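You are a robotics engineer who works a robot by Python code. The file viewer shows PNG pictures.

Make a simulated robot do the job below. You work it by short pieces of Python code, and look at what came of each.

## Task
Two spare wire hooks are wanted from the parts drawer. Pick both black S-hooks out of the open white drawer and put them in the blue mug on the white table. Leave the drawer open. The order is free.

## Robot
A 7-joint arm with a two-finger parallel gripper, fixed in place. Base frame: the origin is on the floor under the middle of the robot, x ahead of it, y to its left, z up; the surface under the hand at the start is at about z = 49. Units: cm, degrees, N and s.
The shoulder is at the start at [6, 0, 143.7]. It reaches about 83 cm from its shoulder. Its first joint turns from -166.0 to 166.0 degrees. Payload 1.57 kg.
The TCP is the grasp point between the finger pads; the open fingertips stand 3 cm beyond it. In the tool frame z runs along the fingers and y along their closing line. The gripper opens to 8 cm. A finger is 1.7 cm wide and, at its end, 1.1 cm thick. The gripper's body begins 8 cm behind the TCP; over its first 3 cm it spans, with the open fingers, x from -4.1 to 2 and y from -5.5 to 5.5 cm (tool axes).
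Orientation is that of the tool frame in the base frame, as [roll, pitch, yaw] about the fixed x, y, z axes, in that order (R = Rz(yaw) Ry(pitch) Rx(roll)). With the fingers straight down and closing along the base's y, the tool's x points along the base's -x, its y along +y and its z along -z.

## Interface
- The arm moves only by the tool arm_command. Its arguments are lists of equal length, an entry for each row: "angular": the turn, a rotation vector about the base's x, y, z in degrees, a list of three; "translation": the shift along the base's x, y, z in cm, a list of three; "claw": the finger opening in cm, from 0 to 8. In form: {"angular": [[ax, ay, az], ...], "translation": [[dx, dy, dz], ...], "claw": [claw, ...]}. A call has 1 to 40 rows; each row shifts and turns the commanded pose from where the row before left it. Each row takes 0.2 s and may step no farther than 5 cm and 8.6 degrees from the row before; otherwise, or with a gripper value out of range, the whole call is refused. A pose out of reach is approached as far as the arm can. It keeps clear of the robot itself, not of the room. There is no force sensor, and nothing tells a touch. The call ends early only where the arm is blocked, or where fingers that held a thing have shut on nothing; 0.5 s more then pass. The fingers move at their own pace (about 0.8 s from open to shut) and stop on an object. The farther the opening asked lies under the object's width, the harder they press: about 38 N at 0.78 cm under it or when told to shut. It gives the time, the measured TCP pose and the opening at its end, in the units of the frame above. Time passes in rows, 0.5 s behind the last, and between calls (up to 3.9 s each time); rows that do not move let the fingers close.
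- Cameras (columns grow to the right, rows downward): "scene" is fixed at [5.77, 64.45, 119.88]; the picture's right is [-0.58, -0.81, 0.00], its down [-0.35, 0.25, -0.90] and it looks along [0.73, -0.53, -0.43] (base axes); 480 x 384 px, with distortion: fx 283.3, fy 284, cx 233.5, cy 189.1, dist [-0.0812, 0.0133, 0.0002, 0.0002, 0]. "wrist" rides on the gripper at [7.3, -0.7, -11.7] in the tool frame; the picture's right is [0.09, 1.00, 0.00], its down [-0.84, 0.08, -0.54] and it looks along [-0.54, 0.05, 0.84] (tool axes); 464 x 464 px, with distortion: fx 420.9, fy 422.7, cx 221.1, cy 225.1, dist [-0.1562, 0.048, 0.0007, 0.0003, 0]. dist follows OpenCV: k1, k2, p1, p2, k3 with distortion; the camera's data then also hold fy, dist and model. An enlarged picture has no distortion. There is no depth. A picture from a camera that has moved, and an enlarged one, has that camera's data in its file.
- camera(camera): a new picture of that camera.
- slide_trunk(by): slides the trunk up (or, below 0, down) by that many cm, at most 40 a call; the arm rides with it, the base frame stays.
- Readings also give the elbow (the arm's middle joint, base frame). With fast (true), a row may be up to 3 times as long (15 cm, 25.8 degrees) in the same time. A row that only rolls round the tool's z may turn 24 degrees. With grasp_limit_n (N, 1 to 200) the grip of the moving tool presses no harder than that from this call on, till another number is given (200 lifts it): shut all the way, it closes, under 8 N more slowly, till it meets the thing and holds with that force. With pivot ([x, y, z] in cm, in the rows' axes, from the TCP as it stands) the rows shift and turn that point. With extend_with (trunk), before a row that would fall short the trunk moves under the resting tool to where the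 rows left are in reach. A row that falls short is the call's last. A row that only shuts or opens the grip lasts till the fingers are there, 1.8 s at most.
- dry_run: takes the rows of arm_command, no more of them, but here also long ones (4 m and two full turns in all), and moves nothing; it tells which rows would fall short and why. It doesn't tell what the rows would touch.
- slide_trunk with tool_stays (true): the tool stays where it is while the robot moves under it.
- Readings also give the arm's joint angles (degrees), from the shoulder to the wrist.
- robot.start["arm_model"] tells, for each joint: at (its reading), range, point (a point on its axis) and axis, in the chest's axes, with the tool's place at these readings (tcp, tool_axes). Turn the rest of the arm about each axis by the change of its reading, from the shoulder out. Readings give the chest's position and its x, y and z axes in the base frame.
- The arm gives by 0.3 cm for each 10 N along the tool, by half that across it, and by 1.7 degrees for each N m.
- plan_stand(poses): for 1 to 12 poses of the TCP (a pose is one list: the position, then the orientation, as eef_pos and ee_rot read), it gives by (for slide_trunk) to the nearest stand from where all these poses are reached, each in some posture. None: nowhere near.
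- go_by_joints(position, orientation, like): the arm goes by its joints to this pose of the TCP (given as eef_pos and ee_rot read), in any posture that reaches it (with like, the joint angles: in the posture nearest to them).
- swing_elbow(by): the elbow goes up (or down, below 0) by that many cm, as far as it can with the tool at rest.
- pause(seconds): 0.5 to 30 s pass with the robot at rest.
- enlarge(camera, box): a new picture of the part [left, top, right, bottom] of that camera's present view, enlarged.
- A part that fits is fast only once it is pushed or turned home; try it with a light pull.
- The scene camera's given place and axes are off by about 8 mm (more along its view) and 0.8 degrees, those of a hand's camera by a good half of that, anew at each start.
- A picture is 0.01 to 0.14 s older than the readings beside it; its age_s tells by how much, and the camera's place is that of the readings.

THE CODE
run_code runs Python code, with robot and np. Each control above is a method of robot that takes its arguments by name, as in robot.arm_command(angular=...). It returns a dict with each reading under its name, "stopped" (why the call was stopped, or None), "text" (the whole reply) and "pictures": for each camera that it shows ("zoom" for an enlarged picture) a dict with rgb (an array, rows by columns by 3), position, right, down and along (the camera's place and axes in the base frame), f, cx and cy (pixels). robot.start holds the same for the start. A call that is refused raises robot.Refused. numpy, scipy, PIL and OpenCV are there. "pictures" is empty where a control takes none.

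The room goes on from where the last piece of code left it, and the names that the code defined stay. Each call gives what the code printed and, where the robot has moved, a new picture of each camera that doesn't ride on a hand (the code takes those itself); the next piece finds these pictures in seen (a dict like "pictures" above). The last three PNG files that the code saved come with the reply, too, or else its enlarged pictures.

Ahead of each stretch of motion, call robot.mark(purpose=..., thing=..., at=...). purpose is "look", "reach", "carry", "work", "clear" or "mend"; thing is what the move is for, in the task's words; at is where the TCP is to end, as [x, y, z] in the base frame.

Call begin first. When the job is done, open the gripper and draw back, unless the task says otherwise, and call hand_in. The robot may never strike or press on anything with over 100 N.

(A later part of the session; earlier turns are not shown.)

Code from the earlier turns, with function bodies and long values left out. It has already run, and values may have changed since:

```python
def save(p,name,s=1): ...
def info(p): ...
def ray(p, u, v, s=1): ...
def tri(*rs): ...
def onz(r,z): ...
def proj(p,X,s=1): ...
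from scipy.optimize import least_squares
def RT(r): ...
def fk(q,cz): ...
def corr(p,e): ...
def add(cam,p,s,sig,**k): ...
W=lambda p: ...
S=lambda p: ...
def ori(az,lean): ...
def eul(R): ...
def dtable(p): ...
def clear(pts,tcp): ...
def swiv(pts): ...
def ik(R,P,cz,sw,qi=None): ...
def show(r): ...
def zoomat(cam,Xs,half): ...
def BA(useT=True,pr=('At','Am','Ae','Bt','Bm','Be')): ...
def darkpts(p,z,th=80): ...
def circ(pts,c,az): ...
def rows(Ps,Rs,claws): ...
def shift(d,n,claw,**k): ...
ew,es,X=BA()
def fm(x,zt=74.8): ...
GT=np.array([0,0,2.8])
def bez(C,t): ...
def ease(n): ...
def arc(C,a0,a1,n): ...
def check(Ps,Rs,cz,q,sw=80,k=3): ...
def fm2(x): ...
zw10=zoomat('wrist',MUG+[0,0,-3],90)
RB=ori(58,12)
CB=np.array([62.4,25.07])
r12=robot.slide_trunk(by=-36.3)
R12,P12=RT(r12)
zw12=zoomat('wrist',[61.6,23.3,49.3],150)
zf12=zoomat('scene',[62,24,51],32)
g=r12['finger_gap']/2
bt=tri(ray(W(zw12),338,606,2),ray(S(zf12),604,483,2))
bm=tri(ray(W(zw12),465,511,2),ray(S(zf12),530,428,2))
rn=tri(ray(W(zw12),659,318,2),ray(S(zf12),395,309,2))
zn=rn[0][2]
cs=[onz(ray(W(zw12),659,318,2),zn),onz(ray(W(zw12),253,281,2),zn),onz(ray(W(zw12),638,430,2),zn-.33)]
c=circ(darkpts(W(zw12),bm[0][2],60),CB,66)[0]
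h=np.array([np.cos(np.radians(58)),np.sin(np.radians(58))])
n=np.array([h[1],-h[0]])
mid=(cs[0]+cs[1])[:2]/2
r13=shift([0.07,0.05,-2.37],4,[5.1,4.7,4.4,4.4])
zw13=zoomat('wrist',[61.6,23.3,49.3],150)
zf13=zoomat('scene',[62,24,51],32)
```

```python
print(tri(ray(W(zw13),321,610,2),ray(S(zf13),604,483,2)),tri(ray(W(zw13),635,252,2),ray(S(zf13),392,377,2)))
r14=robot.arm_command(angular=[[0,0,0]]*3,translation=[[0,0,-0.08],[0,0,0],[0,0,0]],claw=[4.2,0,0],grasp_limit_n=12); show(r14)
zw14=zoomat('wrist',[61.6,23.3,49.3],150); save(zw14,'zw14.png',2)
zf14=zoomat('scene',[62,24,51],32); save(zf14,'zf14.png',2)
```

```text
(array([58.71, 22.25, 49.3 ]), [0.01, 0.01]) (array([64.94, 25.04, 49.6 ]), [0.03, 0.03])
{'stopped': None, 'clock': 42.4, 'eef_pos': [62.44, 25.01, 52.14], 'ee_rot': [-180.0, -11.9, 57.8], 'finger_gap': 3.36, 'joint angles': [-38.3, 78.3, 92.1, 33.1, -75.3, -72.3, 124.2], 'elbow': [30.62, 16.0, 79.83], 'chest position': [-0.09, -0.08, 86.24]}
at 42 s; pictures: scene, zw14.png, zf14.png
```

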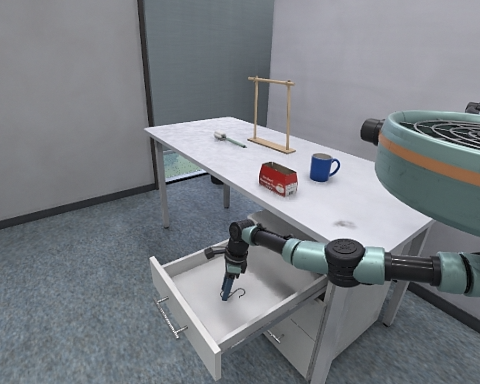

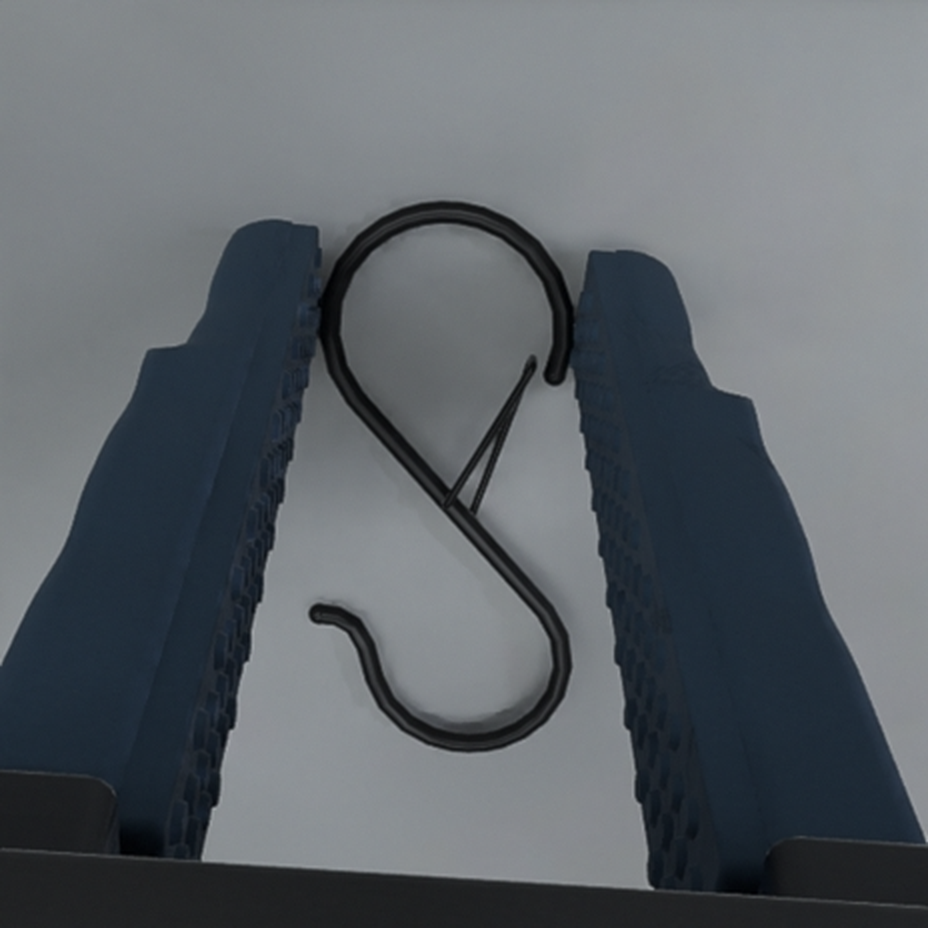

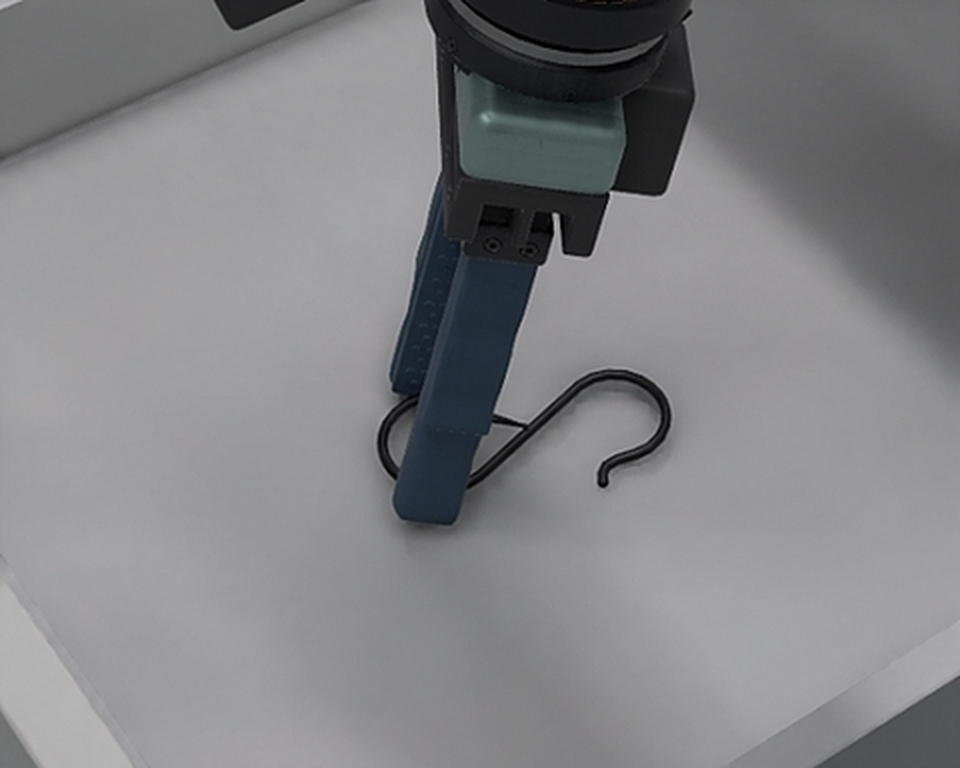

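```python
robot.mark(purpose='carry',thing='second black S-hook',at=[68.7,-24.9,87.3])
r15=robot.slide_trunk(by=34); show(r15)
R15,P15=RT(r15)
zw15=zoomat('wrist',P15+R15@np.array([-2,0,2.8]),150); save(zw15,'zw15.png',2)
zf15=zoomat('scene',P15+R15@np.array([-2,0,2.8]),32); save(zf15,'zf15.png',2)
rw10=[(480,46),(300,97),(180,220),(143,365),(190,530),(650,86),(780,200),(832,375),(790,535)]
for z in (84.3,84.6):
    s=least_squares(lambda x:[np.linalg.norm(onz(ray(W(zw10),*uv,2),z)[:2]-x[:2])-x[2] for uv in rw10],[70.6,-25.3,4]);print(z,s.x.round(2))
o,d=ray(W(zw10),487,248,2)
for z in (79,80,81): print(z,np.linalg.norm(onz((o,d),z)[:2]-s.x[:2]))
```

```text
{'stopped': None, 'clock': 47.4, 'eef_pos': [62.31, 25.12, 85.92], 'ee_rot': [179.9, -11.9, 57.8], 'finger_gap': 3.34, 'joint angles': [-38.8, 79.0, 94.2, 34.1, -77.2, -71.6, 123.5], 'elbow': [30.79, 15.84, 114.24], 'chest position': [-0.03, -0.06, 119.82]}
84.3 [ 70.8  -25.44   3.99]
84.6 [ 70.65 -25.41   3.94]
79 4.2940030235835165
80 3.723876822605617
81 3.1539085597224488
at 47 s; pictures: scene, zw15.png, zf15.png
```

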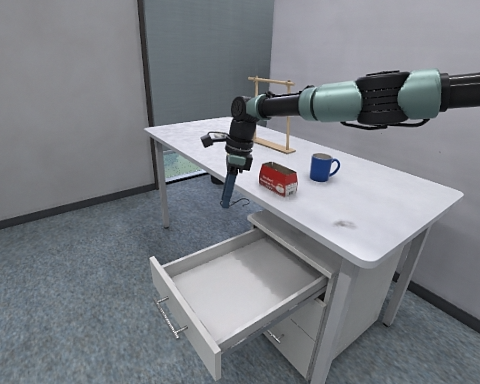

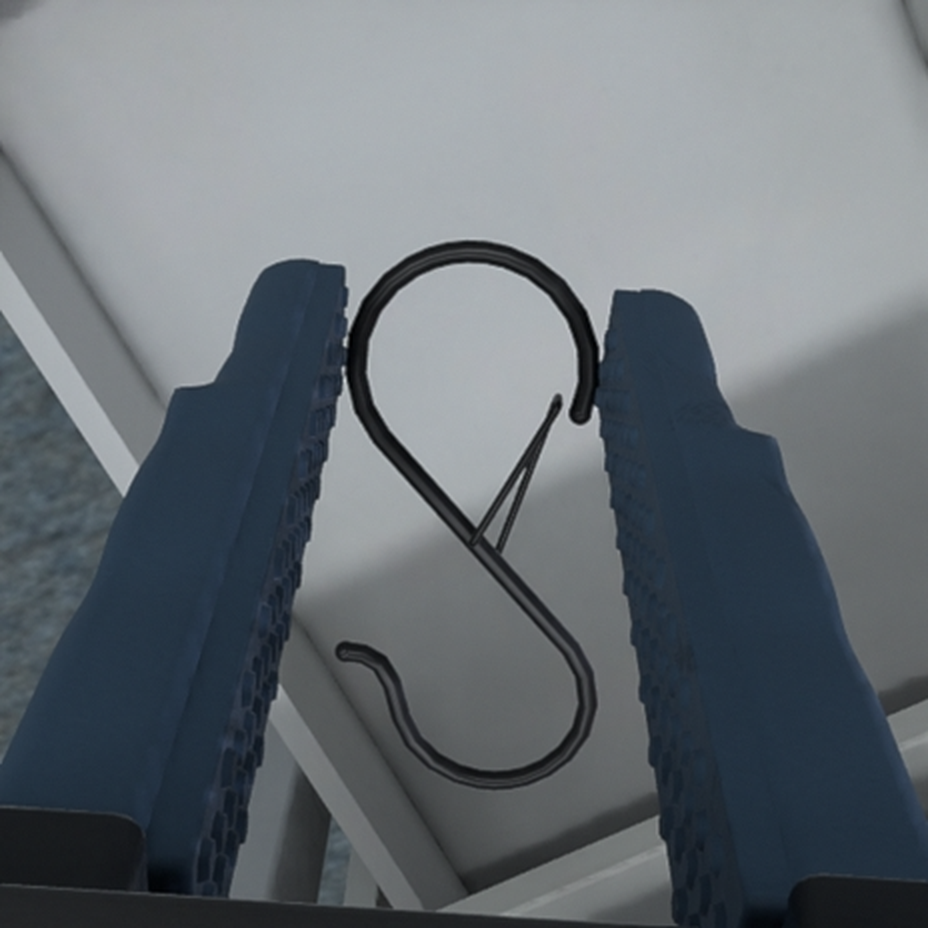

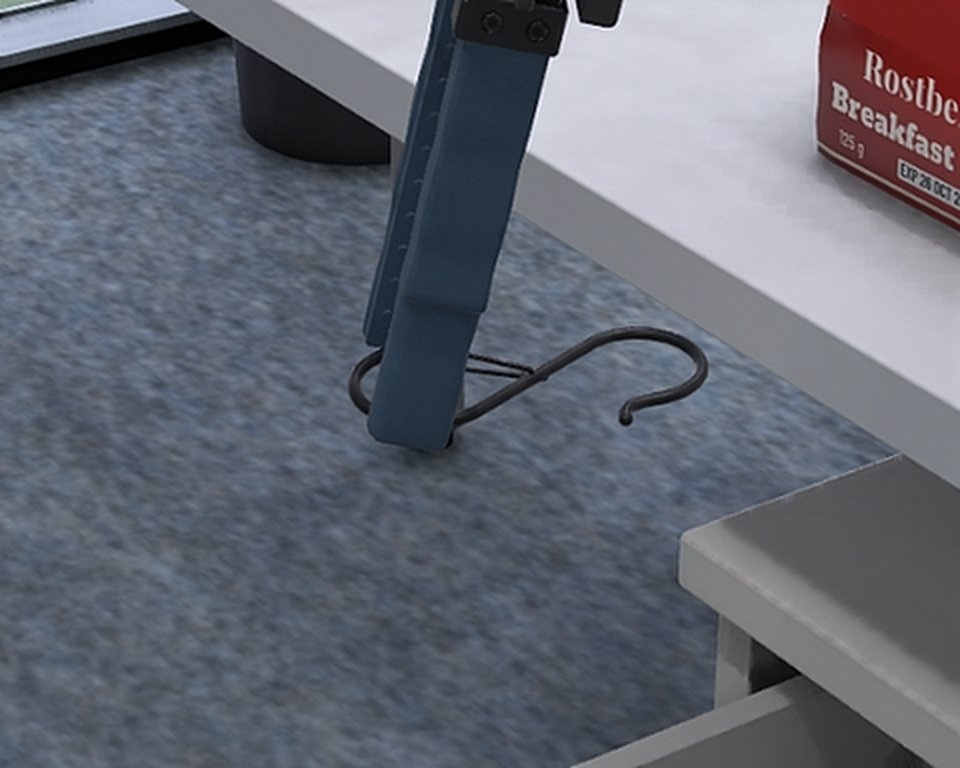

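```python
MUG=np.array([70.7,-25.4,84.5])
G0=np.array([62.35,25.05,85.95])+RB@GT;G1=MUG+[1.2,0.1,9.0]
Ps,Rs=arc([G0,[67,20,98],[74,-5,98],G1],(58,12),(-10,78),22)
rw=rows(Ps,Rs,[0]*22)
print(np.linalg.norm(rw['translation'],axis=1).max(),np.linalg.norm(rw['angular'],axis=1).max())
check(Ps,Rs,120,r15['joint angles'],sw=90)
t=robot.dry_run(**rw)['text'];print(t)
if t.startswith('every'):
    r16=robot.arm_command(**rw); show(r16)
    R16,P16=RT(r16);print(P16+R16@GT)
    zw16=zoomat('wrist',P16+R16@np.array([-4,0,2.8]),150); save(zw16,'zw16.png',2)
    zf16=zoomat('scene',MUG+[0,0,2],32); save(zf16,'zf16.png',2)
```

```text
3.2393823202883727 4.98712565964342
0 [62.7 25.5 83.2] [-39.  79.  94.  35. -76. -72. 123.] 0.0 22.3
3 [63.7 23.9 86.4] [-44.  81.  94.  50. -70. -73. 117.] 0.0 23.1
6 [66.  18.7 91.4] [-47.  84.  94.  69. -60. -74. 110.] 0.0 24.0
9 [68.3 11.4 94.4] [-45.  85.  94.  82. -49. -73. 104.] 0.0 24.3
12 [70.3  2.6 95.9] [-40.  84.  96.  88. -36. -71.  99.] 0.0 24.2
15 [71.7 -7.1 96. ] [-32.  80. 100.  89. -20. -67.  93.] 0.0 22.8
18 [ 72.3 -17.1  95. ] [-23.  76. 103.  85.  -3. -61.  85.] 0.0 20.0
21 [ 72.  -24.5  93.7] [-15.  71. 105.  77.  12. -56.  76.] 0.0 17.2
22 [ 71.9 -25.3  93.5] [-14.  71. 106.  76.  14. -55.  75.] 0.0 16.9
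every row is in reach
{'stopped': None, 'clock': 52.3, 'eef_pos': [69.06, -24.88, 94.05], 'ee_rot': [-179.9, -77.9, -10.4], 'finger_gap': 3.34, 'joint angles': [-12.4, 75.0, 110.8, 75.9, 11.3, -56.2, 69.9], 'elbow': [34.43, 3.31, 111.04], 'chest position': [0.1, 0.12, 119.79]}
[ 71.75369323 -25.36941668  93.46306892]
at 52 s; pictures: scene, zw16.png, zf16.png
```

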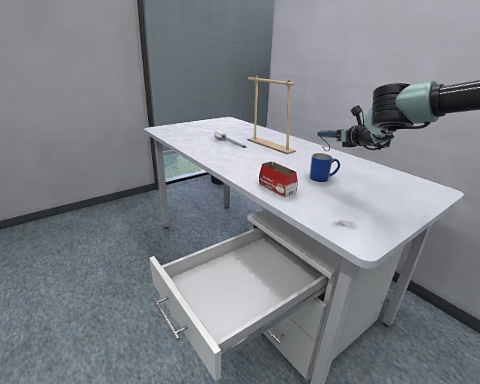

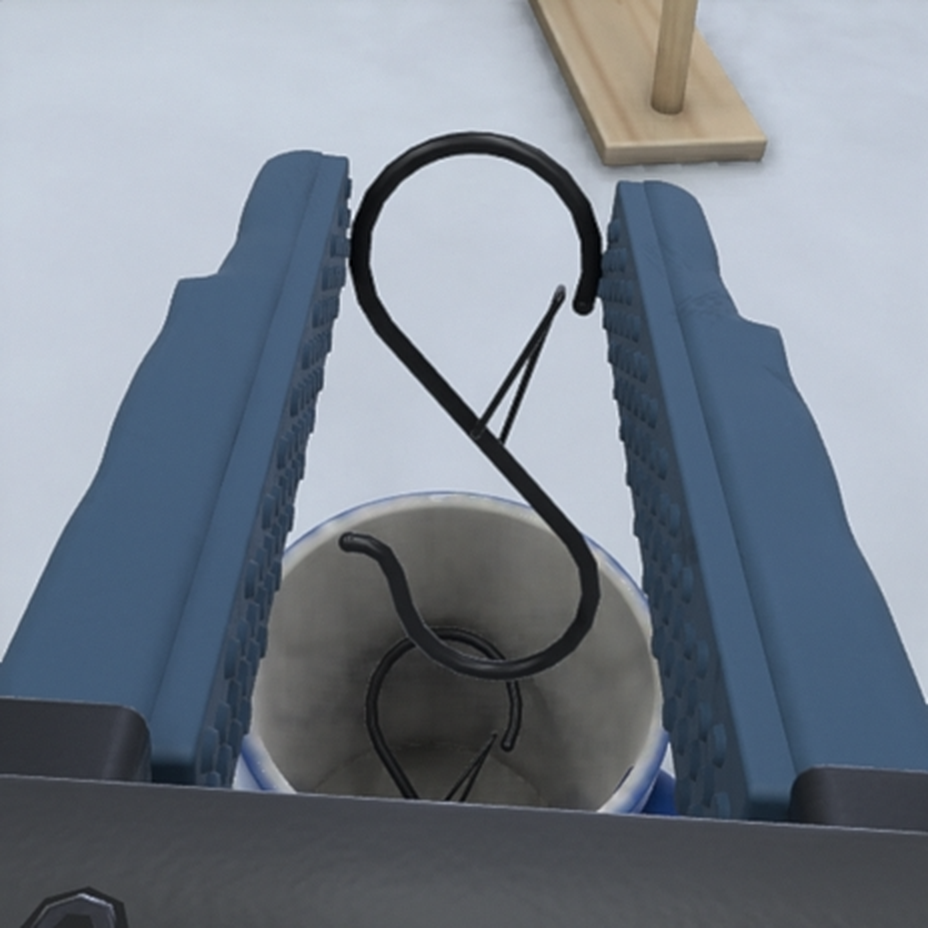

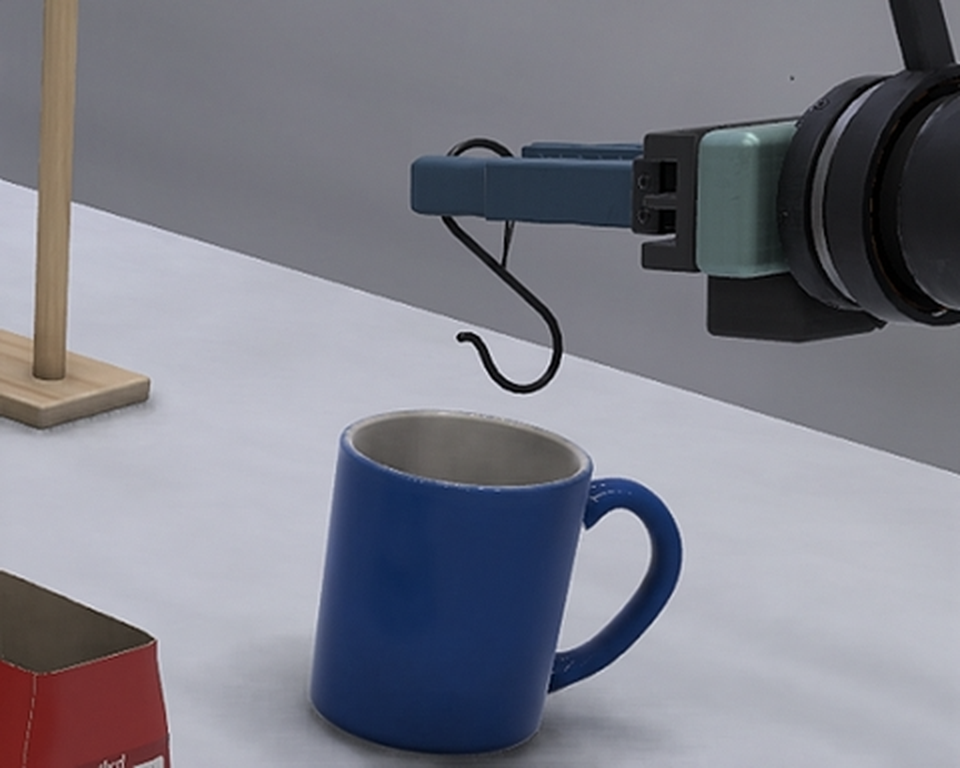

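```python
print('hook bottom',tri(ray(W(zw16),500,668,2),ray(S(zf16),525,388,2)))
robot.mark(purpose='carry',thing='second black S-hook',at=[69.3,-24.8,87.1])
r17=shift([0.2,0.1,-6.95],6,0); show(r17)
R17,P17=RT(r17)
zw17=zoomat('wrist',P17+R17@np.array([-3,0,2.8]),170); save(zw17,'zw17.png',2)
zf17=zoomat('scene',MUG+[0,0,2],32); save(zf17,'zf17.png',2)
```

```text
hook bottom (array([ 69.  , -25.55,  87.09]), [0.09, 0.09])
{'stopped': None, 'clock': 53.8, 'eef_pos': [69.32, -24.78, 87.0], 'ee_rot': [-180.0, -77.9, -10.3], 'finger_gap': 3.34, 'joint angles': [-7.3, 67.7, 113.6, 62.6, 19.6, -52.0, 60.9], 'elbow': [33.29, 0.58, 107.43], 'chest position': [0.02, -0.06, 119.88]}
at 54 s; pictures: scene, zw17.png, zf17.png
```

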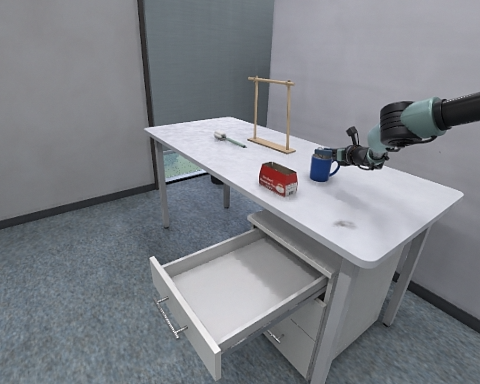

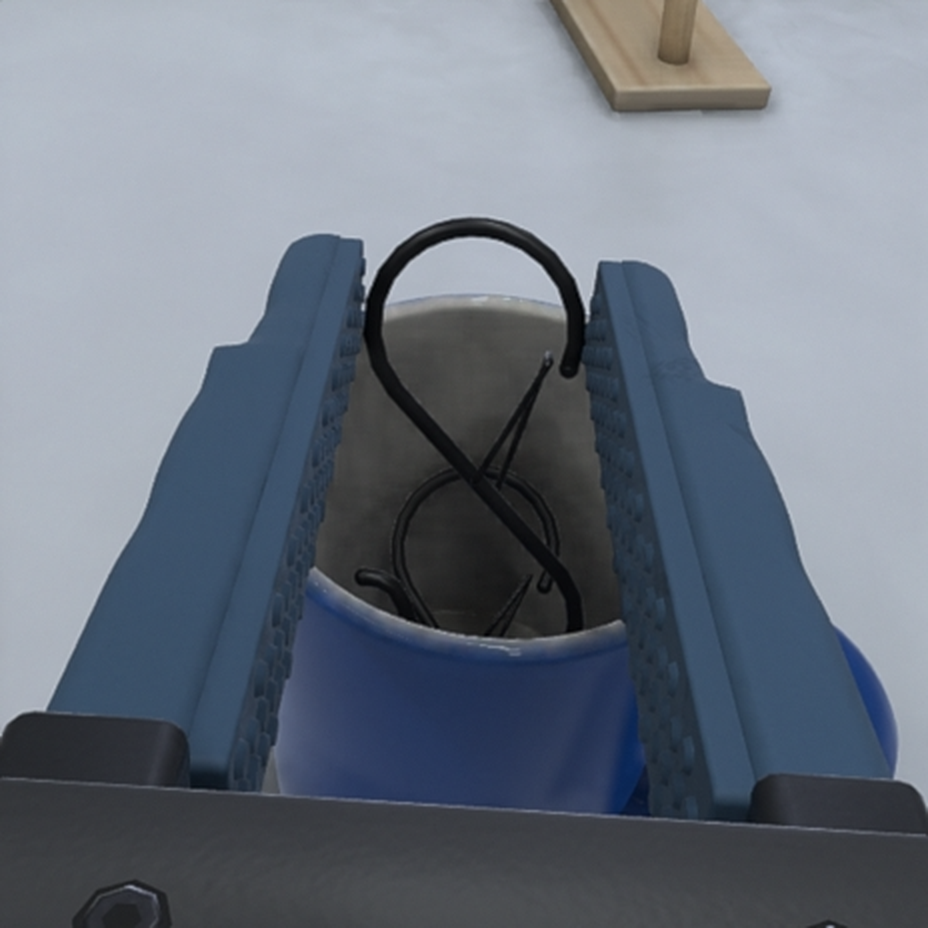

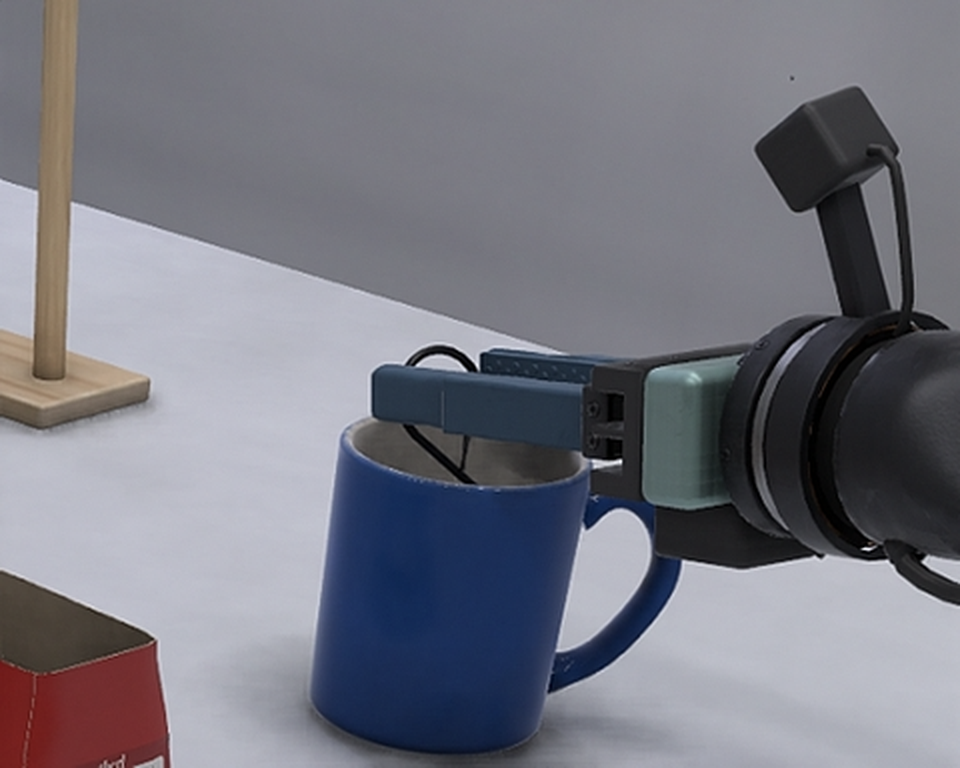

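```python
Ga=P17+R17@GT
Ps,Rs=arc([Ga,Ga+[0,0,8],Ga+[-3,0.5,15]],(-10,78),(-10,56),8)
rw=rows(Ps,Rs,[6,7,8,8,8,8,8,8])
rw=dict(angular=[[0,0,0]]*3+rw['angular'],translation=[[0,0,0]]*3+rw['translation'],claw=[5.2]*3+rw['claw'])
t=robot.dry_run(**rw)['text'];print(t)
if t.startswith('every'):
    robot.mark(purpose='clear',thing='second black S-hook',at=Ps[-1].round(1).tolist())
    r18=robot.arm_command(**rw); show(r18)
    zw18=zoomat('wrist',MUG+[0,0,-3],80); save(zw18,'zw18.png',2)
    zf18=zoomat('scene',MUG+[0,0,2],32); save(zf18,'zf18.png',2)
    save(robot.camera(camera='scene')['pictures']['scene'],'sc18.png',2.5)
```

```text
every row is in reach
{'stopped': None, 'clock': 56.7, 'eef_pos': [66.72, -24.34, 103.05], 'ee_rot': [179.9, -56.1, -10.1], 'finger_gap': 8.0, 'joint angles': [-16.4, 94.7, 103.0, 87.6, -37.6, -57.9, 96.0], 'elbow': [35.29, 5.63, 121.94], 'chest position': [-0.02, 0.05, 120.11]}
at 57 s; pictures: scene, zw18.png, zf18.png, sc18.png
```

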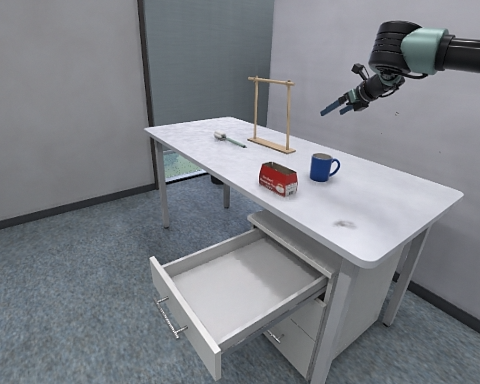

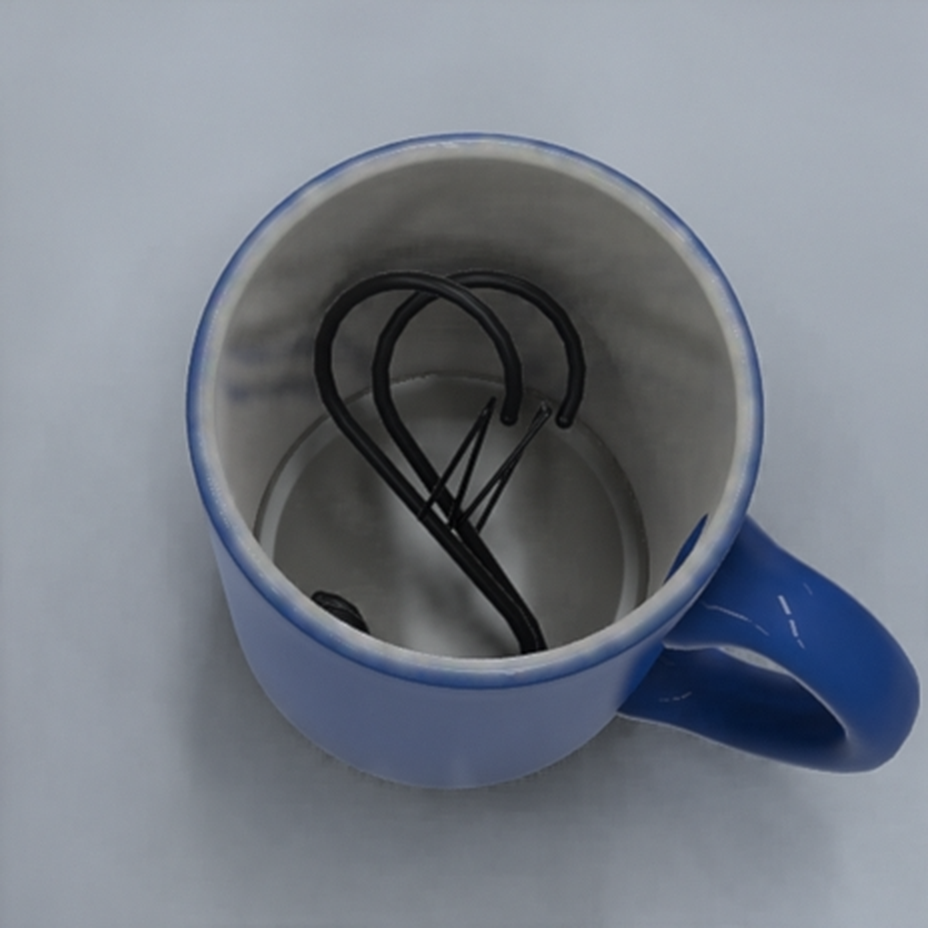

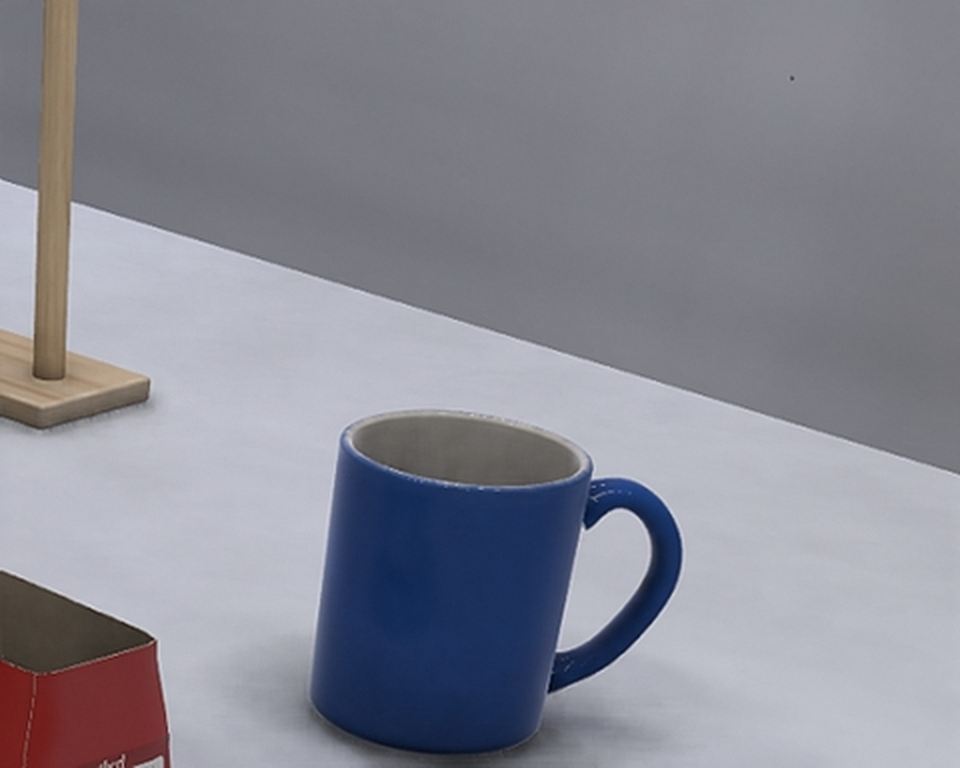

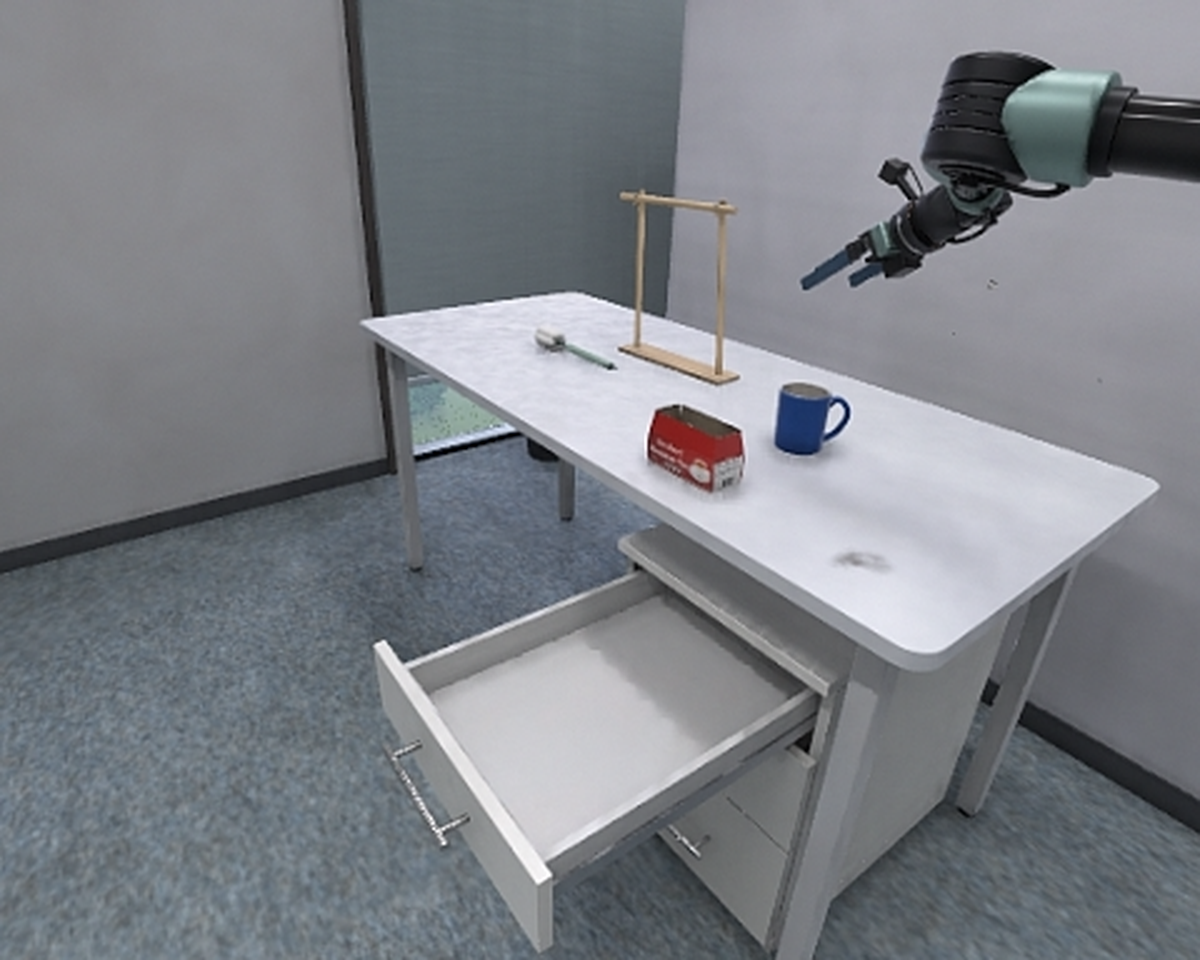

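Request:
hand_in()

```text
Handed in.
```

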